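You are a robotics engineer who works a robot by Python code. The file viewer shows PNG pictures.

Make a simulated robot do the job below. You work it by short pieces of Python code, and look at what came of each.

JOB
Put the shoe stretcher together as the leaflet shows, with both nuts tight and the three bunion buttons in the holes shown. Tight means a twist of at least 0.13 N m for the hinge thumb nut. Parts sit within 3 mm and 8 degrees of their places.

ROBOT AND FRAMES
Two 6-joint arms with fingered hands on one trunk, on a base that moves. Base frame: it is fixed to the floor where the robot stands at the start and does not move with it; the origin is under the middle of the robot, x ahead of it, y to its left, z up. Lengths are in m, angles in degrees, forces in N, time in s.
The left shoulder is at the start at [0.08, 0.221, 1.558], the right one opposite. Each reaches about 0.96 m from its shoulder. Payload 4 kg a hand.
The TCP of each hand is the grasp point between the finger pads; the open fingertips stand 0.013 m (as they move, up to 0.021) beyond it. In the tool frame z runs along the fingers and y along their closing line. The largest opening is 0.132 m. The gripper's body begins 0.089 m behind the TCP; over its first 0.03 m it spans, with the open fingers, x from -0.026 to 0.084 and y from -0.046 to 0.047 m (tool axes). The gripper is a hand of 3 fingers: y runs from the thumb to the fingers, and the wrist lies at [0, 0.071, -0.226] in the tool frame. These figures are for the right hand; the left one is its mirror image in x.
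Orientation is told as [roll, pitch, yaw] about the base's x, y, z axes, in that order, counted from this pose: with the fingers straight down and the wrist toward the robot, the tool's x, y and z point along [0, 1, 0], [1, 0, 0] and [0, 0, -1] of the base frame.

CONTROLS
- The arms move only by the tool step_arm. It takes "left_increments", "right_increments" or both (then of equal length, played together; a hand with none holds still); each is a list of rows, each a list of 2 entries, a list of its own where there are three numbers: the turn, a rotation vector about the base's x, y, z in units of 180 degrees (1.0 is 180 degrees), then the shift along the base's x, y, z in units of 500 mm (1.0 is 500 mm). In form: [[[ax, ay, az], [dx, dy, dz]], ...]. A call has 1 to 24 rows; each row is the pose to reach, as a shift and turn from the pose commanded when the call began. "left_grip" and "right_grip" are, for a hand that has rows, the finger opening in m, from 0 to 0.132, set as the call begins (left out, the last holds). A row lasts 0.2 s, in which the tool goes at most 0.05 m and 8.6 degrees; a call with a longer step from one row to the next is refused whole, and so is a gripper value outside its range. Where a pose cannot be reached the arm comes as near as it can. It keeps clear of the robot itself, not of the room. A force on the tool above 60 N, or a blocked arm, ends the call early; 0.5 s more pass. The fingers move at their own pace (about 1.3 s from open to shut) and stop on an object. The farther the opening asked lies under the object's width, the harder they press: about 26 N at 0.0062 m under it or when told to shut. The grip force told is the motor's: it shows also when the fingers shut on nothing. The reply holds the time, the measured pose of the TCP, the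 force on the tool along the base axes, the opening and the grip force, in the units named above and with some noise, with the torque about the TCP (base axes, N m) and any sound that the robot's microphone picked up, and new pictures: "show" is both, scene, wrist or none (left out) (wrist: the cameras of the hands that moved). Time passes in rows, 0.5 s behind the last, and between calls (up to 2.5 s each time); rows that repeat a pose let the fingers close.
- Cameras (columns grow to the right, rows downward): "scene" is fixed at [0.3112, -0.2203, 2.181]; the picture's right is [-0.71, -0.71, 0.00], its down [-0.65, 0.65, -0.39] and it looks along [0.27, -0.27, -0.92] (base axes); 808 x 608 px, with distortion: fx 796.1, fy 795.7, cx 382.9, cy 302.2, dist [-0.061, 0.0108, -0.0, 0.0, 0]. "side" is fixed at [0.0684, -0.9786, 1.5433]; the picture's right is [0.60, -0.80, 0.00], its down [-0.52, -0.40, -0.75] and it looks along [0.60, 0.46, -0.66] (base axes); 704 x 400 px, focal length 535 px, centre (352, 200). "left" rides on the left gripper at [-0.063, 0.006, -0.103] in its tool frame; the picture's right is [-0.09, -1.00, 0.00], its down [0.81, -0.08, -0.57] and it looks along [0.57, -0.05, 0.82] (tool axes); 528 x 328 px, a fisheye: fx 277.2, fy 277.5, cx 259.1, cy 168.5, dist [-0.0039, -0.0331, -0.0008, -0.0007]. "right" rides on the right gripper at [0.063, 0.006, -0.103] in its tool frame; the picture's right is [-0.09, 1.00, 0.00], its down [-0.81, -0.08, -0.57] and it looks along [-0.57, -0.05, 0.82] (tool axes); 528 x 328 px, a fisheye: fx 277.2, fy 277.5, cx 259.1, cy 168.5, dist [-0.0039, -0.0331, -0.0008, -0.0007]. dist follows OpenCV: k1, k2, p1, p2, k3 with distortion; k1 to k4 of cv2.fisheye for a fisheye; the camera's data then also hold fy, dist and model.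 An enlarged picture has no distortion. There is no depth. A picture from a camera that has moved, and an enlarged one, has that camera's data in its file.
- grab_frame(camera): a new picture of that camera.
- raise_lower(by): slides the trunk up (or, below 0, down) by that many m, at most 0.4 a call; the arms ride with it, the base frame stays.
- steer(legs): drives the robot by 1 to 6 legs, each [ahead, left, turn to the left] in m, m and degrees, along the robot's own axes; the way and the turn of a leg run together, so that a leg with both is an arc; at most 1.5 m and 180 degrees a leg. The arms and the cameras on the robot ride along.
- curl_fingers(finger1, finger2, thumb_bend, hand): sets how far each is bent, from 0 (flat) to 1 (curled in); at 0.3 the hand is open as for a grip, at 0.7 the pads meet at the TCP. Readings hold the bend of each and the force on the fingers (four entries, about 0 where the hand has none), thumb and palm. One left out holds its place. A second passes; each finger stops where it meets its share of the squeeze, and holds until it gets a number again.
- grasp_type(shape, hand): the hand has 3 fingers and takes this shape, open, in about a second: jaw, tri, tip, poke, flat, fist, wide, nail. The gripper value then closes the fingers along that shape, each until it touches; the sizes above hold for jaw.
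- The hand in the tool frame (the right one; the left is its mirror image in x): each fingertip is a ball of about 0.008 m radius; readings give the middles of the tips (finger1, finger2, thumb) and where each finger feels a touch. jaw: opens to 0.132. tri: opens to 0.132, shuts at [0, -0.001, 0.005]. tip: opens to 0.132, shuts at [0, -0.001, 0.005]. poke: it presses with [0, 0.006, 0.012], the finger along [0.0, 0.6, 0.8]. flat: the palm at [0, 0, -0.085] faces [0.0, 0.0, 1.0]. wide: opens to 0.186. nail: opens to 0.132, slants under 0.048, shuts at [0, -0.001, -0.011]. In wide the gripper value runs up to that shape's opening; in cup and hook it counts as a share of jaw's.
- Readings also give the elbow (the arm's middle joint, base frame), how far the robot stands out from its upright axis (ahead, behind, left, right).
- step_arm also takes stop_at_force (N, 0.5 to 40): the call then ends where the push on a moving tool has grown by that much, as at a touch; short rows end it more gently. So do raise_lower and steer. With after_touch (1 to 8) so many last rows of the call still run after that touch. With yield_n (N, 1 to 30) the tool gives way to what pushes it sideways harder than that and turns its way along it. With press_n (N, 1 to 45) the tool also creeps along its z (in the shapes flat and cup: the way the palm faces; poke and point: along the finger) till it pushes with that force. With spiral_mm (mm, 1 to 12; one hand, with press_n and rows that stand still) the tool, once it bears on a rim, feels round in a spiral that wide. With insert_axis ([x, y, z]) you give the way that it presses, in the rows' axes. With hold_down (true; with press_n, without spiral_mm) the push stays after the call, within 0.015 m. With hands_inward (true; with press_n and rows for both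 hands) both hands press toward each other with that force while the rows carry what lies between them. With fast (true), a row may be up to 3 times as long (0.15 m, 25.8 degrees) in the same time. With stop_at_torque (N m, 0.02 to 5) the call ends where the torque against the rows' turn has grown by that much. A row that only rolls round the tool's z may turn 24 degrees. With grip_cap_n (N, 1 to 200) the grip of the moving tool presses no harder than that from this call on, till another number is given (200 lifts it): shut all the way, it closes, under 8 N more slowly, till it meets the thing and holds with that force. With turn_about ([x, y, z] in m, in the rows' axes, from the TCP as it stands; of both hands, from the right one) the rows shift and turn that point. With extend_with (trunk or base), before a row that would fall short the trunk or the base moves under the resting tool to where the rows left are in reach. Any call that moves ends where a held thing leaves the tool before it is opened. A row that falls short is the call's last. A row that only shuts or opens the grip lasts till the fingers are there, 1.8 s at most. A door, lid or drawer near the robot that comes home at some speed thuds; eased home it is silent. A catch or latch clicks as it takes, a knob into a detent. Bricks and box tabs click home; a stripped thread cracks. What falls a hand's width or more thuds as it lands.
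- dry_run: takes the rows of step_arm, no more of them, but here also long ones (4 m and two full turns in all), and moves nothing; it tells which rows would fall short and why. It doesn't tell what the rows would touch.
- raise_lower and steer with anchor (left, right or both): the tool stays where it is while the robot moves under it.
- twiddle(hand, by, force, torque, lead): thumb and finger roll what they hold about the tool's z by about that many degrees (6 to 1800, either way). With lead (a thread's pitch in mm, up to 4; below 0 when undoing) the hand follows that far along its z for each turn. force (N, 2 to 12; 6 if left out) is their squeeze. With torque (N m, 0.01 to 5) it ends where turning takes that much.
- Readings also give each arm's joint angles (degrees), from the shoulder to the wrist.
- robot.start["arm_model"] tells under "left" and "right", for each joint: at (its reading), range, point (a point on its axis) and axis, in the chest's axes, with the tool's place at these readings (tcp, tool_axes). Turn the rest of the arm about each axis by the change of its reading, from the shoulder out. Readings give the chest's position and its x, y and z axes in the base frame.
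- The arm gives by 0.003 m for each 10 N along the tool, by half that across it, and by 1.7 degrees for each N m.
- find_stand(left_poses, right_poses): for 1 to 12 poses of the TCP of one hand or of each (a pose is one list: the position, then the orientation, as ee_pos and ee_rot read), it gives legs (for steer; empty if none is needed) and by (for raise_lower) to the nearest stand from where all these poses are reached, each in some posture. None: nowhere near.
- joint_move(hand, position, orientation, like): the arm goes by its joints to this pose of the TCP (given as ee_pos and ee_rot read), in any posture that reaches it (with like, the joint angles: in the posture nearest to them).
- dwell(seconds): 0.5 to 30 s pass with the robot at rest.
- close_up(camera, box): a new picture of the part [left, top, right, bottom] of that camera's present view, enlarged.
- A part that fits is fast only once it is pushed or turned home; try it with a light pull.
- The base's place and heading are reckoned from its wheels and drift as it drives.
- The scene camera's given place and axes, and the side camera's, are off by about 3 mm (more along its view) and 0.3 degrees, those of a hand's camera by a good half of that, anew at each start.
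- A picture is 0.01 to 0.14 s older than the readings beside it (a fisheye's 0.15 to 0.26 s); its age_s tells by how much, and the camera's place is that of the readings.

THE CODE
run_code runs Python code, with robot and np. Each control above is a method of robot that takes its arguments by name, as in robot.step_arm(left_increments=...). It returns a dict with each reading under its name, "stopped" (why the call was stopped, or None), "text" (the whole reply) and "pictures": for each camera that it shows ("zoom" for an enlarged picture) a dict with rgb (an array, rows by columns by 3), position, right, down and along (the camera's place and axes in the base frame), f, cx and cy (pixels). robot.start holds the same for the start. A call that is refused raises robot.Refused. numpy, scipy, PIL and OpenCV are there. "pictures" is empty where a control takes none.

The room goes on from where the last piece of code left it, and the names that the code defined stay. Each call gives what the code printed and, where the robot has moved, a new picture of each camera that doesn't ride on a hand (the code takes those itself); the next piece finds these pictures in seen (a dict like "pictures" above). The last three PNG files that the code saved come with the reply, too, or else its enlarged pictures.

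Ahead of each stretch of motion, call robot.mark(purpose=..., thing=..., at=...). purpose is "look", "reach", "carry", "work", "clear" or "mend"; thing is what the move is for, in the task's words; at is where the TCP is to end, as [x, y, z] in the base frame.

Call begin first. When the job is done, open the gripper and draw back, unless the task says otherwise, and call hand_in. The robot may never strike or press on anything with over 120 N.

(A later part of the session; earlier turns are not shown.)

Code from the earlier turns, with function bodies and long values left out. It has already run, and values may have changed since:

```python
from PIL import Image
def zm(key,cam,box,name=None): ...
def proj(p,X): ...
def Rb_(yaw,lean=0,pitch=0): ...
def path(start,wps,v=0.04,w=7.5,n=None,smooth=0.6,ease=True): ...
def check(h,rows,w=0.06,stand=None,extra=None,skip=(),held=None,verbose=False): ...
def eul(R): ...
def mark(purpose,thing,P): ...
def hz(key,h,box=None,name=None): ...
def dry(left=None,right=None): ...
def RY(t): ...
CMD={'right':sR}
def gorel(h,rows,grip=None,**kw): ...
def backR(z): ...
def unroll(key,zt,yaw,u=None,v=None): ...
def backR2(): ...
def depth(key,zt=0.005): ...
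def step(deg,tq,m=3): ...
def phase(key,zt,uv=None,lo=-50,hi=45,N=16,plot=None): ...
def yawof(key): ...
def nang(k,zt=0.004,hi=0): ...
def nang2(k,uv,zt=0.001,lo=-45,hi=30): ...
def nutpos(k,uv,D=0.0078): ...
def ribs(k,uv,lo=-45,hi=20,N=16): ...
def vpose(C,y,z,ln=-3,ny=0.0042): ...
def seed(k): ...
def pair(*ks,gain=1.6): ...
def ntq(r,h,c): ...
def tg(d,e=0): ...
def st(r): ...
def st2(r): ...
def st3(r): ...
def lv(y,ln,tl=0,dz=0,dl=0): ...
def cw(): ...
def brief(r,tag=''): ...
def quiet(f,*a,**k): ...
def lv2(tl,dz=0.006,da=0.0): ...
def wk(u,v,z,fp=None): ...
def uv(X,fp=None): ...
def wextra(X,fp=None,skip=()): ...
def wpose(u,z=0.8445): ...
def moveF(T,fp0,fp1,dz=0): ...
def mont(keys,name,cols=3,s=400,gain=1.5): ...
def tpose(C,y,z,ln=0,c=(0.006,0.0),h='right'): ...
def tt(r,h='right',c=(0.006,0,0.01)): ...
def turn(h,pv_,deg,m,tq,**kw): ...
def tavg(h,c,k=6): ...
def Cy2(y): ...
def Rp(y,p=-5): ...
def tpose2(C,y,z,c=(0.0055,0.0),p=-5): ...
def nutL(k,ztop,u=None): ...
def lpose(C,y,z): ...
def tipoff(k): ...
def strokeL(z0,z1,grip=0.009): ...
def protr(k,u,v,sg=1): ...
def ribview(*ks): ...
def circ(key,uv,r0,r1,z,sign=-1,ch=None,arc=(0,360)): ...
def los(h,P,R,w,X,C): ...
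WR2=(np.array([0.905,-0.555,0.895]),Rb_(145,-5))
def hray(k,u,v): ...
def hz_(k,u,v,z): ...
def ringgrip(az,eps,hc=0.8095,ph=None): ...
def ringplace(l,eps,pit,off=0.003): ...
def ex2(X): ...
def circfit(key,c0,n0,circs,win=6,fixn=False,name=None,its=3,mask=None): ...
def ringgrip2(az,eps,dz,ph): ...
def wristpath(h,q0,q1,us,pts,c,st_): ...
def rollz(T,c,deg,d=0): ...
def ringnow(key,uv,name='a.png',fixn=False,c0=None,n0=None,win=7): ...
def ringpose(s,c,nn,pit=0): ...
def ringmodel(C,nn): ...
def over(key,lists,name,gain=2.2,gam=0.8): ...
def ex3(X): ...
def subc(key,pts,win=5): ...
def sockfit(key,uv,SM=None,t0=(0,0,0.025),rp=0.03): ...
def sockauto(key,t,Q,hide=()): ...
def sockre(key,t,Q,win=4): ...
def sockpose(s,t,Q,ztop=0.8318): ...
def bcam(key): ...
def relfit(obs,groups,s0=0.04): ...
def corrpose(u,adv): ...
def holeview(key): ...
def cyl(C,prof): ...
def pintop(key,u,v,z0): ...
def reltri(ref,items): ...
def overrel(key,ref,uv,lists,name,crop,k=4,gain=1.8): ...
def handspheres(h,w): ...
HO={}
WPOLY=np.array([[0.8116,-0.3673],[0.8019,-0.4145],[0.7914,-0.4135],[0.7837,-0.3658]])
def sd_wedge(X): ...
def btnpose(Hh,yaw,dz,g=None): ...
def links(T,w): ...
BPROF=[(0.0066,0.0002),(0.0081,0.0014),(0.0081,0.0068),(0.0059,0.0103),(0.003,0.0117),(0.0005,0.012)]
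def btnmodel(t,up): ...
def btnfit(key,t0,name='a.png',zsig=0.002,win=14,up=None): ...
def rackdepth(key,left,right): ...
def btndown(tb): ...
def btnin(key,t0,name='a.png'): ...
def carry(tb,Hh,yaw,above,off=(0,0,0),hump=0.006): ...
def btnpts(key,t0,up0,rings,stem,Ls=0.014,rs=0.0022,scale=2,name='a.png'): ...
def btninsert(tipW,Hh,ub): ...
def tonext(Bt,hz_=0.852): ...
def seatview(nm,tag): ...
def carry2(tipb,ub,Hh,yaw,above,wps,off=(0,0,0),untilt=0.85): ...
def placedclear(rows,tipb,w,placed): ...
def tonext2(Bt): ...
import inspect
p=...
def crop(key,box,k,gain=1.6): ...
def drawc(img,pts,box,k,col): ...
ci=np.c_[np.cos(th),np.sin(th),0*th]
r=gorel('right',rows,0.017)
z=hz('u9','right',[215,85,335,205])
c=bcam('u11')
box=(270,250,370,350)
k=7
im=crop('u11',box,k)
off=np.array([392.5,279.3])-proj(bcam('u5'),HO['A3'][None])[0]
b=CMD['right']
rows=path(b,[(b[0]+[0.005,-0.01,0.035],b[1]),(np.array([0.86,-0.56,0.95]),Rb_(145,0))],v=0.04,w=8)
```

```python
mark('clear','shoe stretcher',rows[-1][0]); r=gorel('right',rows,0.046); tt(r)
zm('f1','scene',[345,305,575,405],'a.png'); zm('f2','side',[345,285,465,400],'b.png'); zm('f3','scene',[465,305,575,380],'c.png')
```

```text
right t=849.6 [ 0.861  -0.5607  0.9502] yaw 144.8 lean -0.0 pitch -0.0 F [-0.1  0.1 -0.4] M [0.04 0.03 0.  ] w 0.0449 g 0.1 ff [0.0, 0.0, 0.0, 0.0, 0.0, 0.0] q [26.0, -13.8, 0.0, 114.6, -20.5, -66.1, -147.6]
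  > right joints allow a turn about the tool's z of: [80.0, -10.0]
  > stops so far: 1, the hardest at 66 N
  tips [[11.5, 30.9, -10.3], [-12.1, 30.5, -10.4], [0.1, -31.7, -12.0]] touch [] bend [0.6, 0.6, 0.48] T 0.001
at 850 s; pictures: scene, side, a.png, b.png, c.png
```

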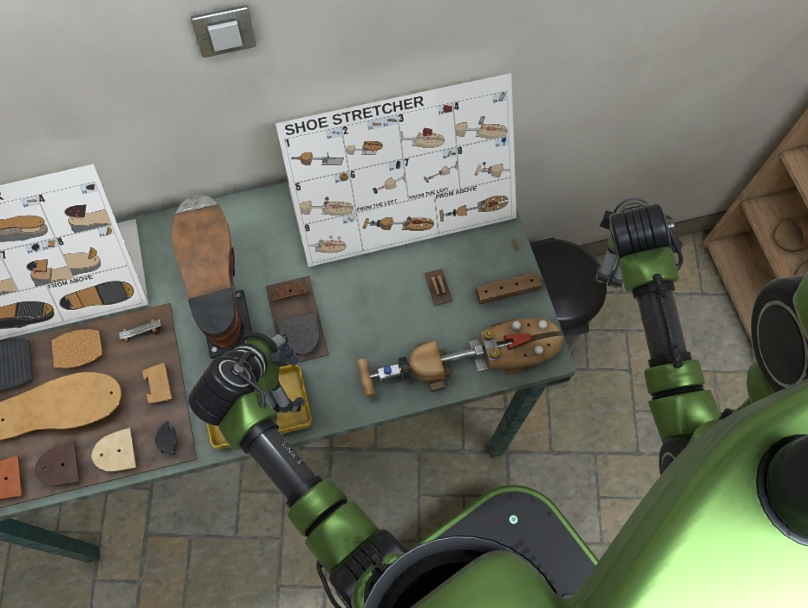

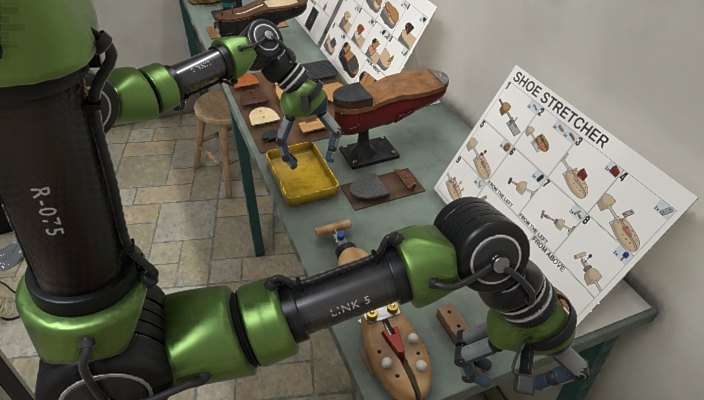

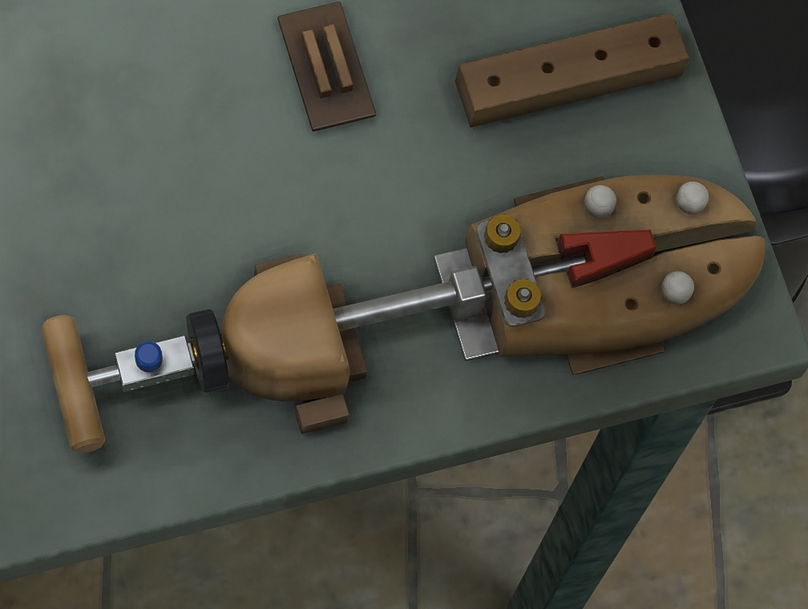

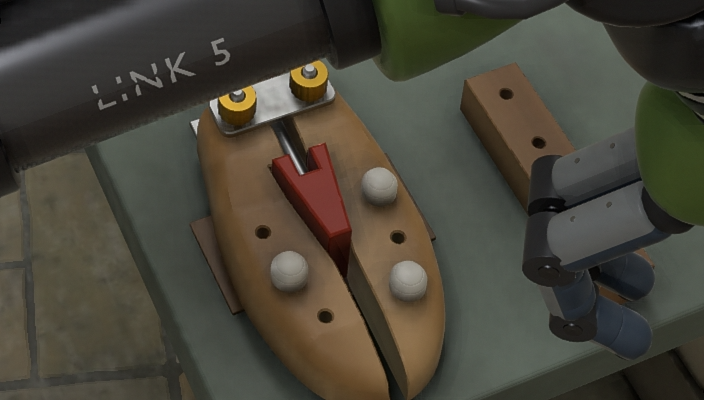

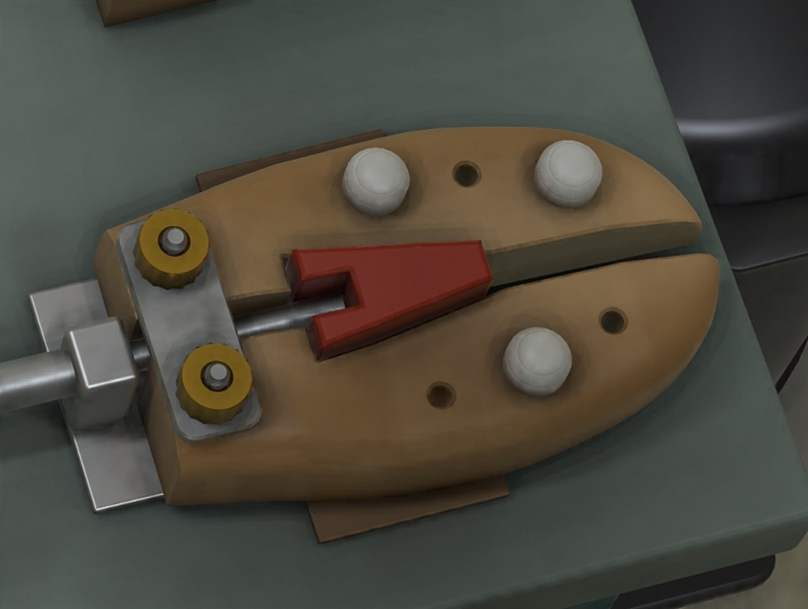

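```python
zm('f4','scene',[355,195,445,250],'a.png'); zm('f5','scene',[395,100,520,160],'b.png')
s0=robot.start['pictures']['scene']['rgb']; s1=robot.grab_frame(camera='scene')['pictures']['scene']['rgb']
Image.fromarray(np.vstack([s0[60:470],s1[60:470]])).resize((1454,1476),Image.LANCZOS).save('c.png')
print(WPOLY)
```

```text
[[ 0.8116 -0.3673]
 [ 0.8019 -0.4145]
 [ 0.7914 -0.4135]
 [ 0.7837 -0.3658]]
at 850 s; pictures: a.png, b.png, c.png
```

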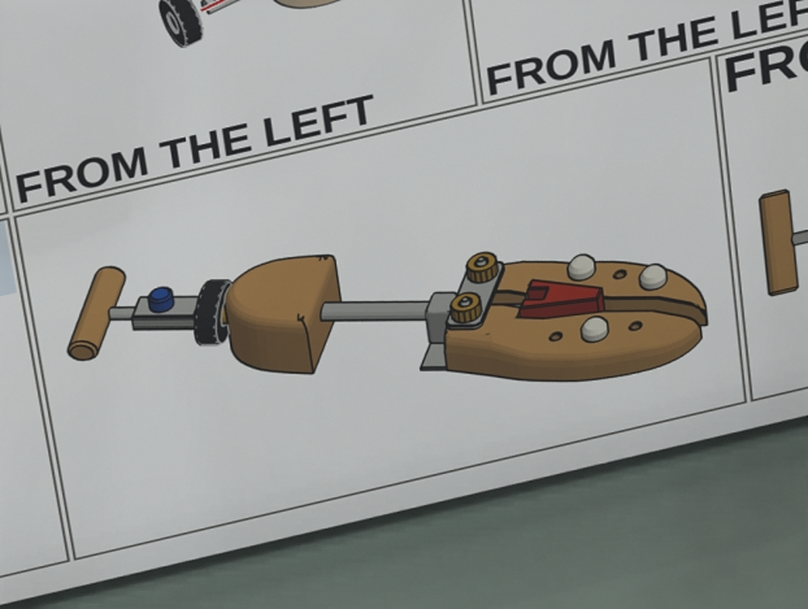

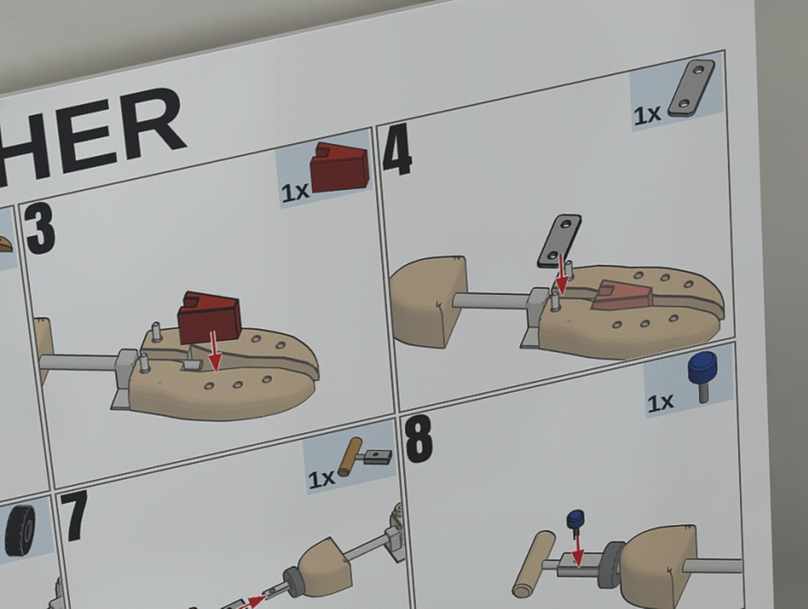

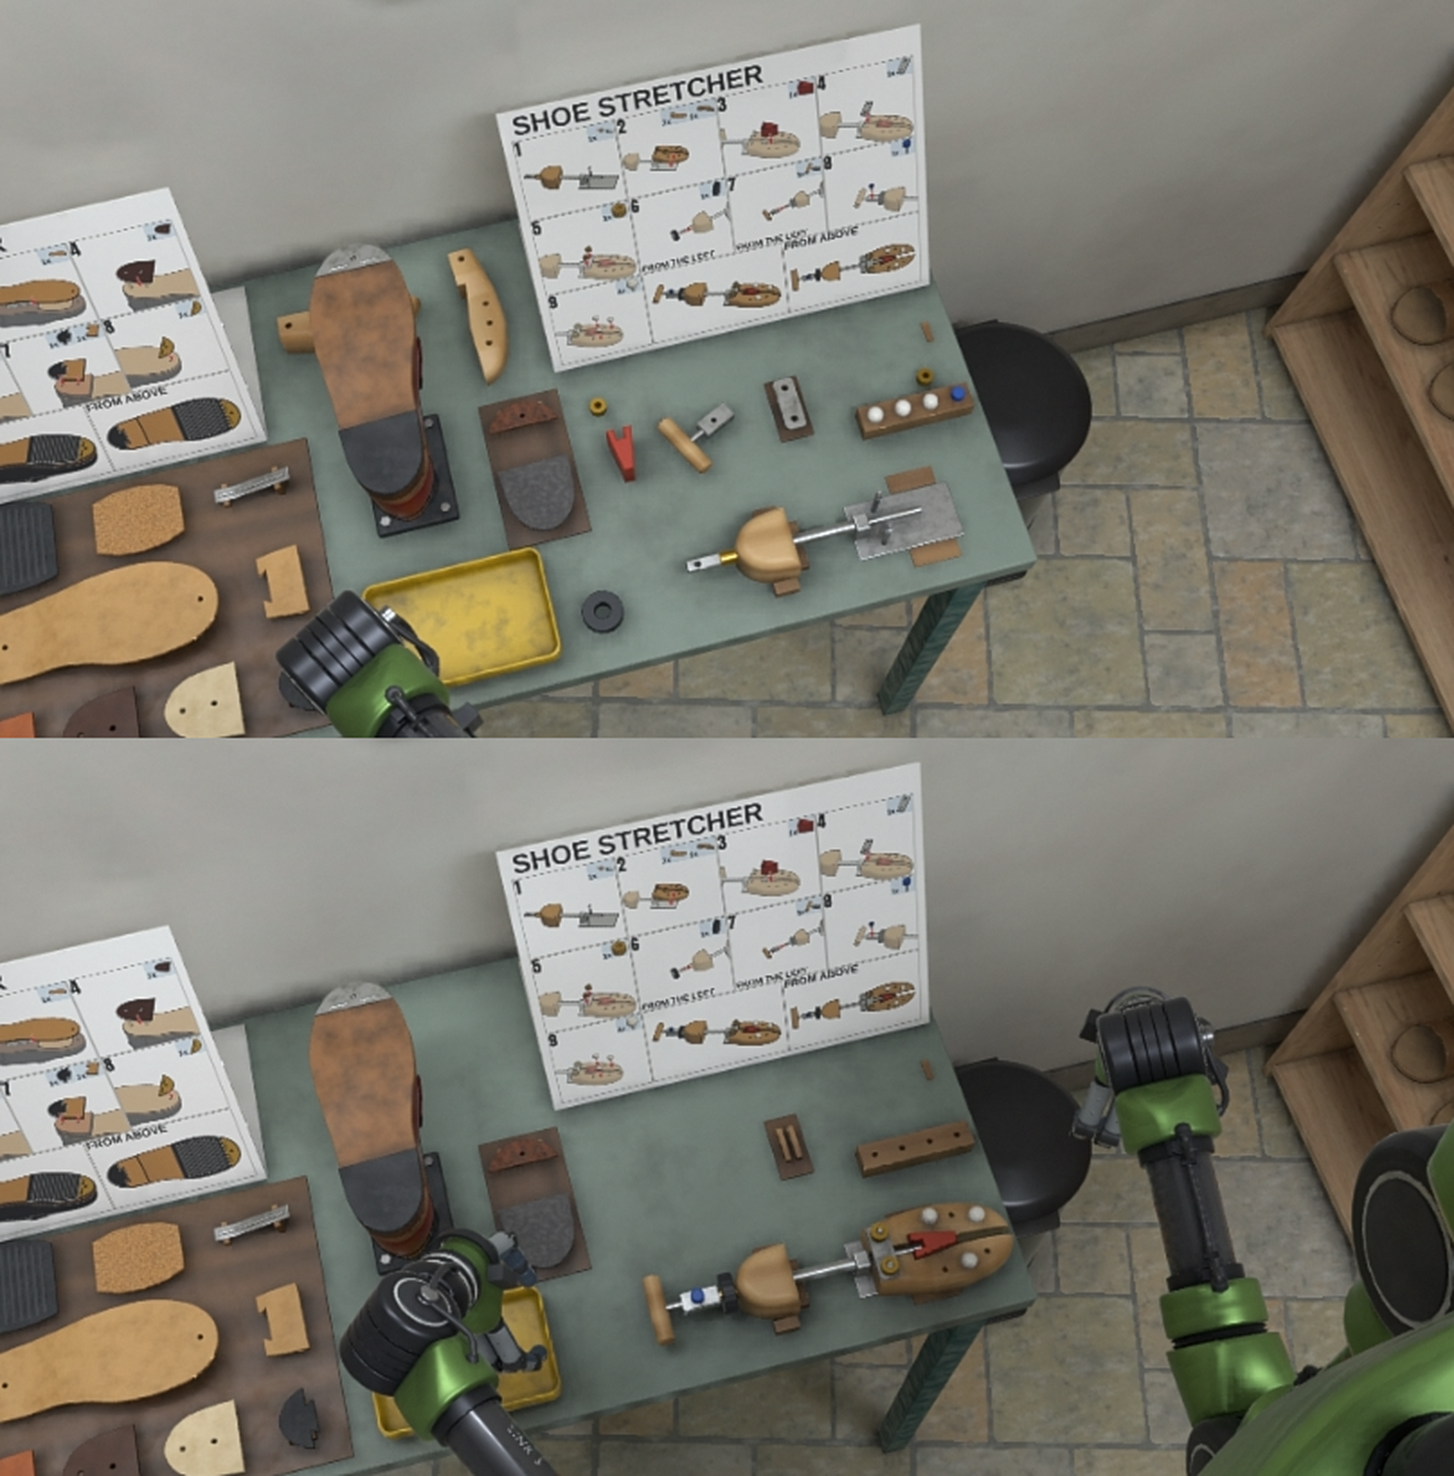

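```python
zm('f6','scene',[350,335,450,405],'a.png'); zm('f7','side',[305,205,385,262],'b.png')
hz('f8','left',[235,165,335,265],'c.png')
```

```text
at 850 s; pictures: a.png, b.png, c.png
```

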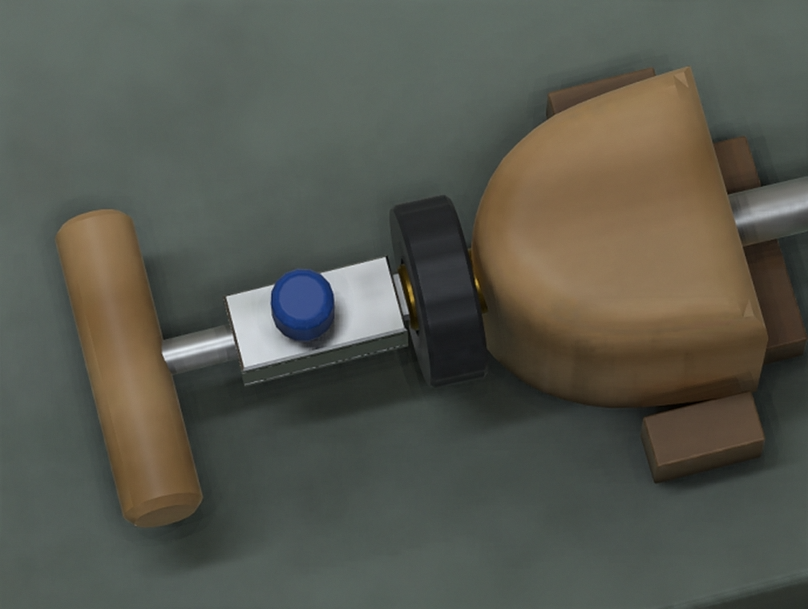

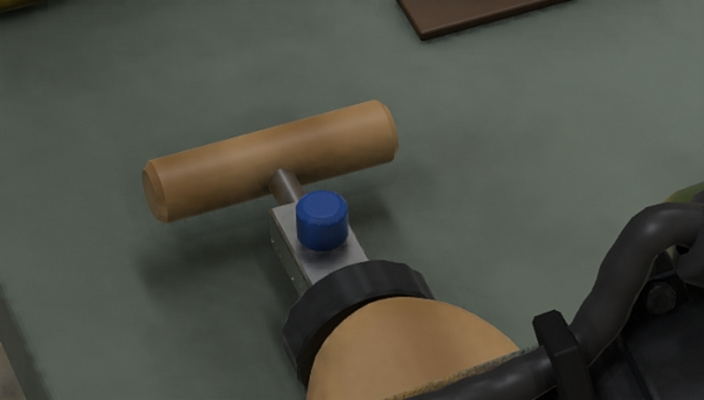

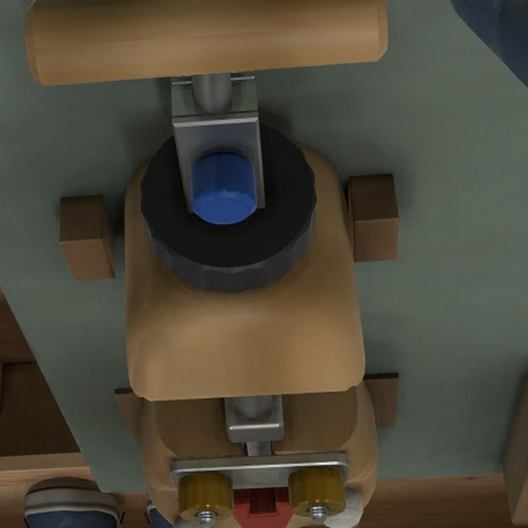

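Request:
hand_in()

```text
Handed in.
```

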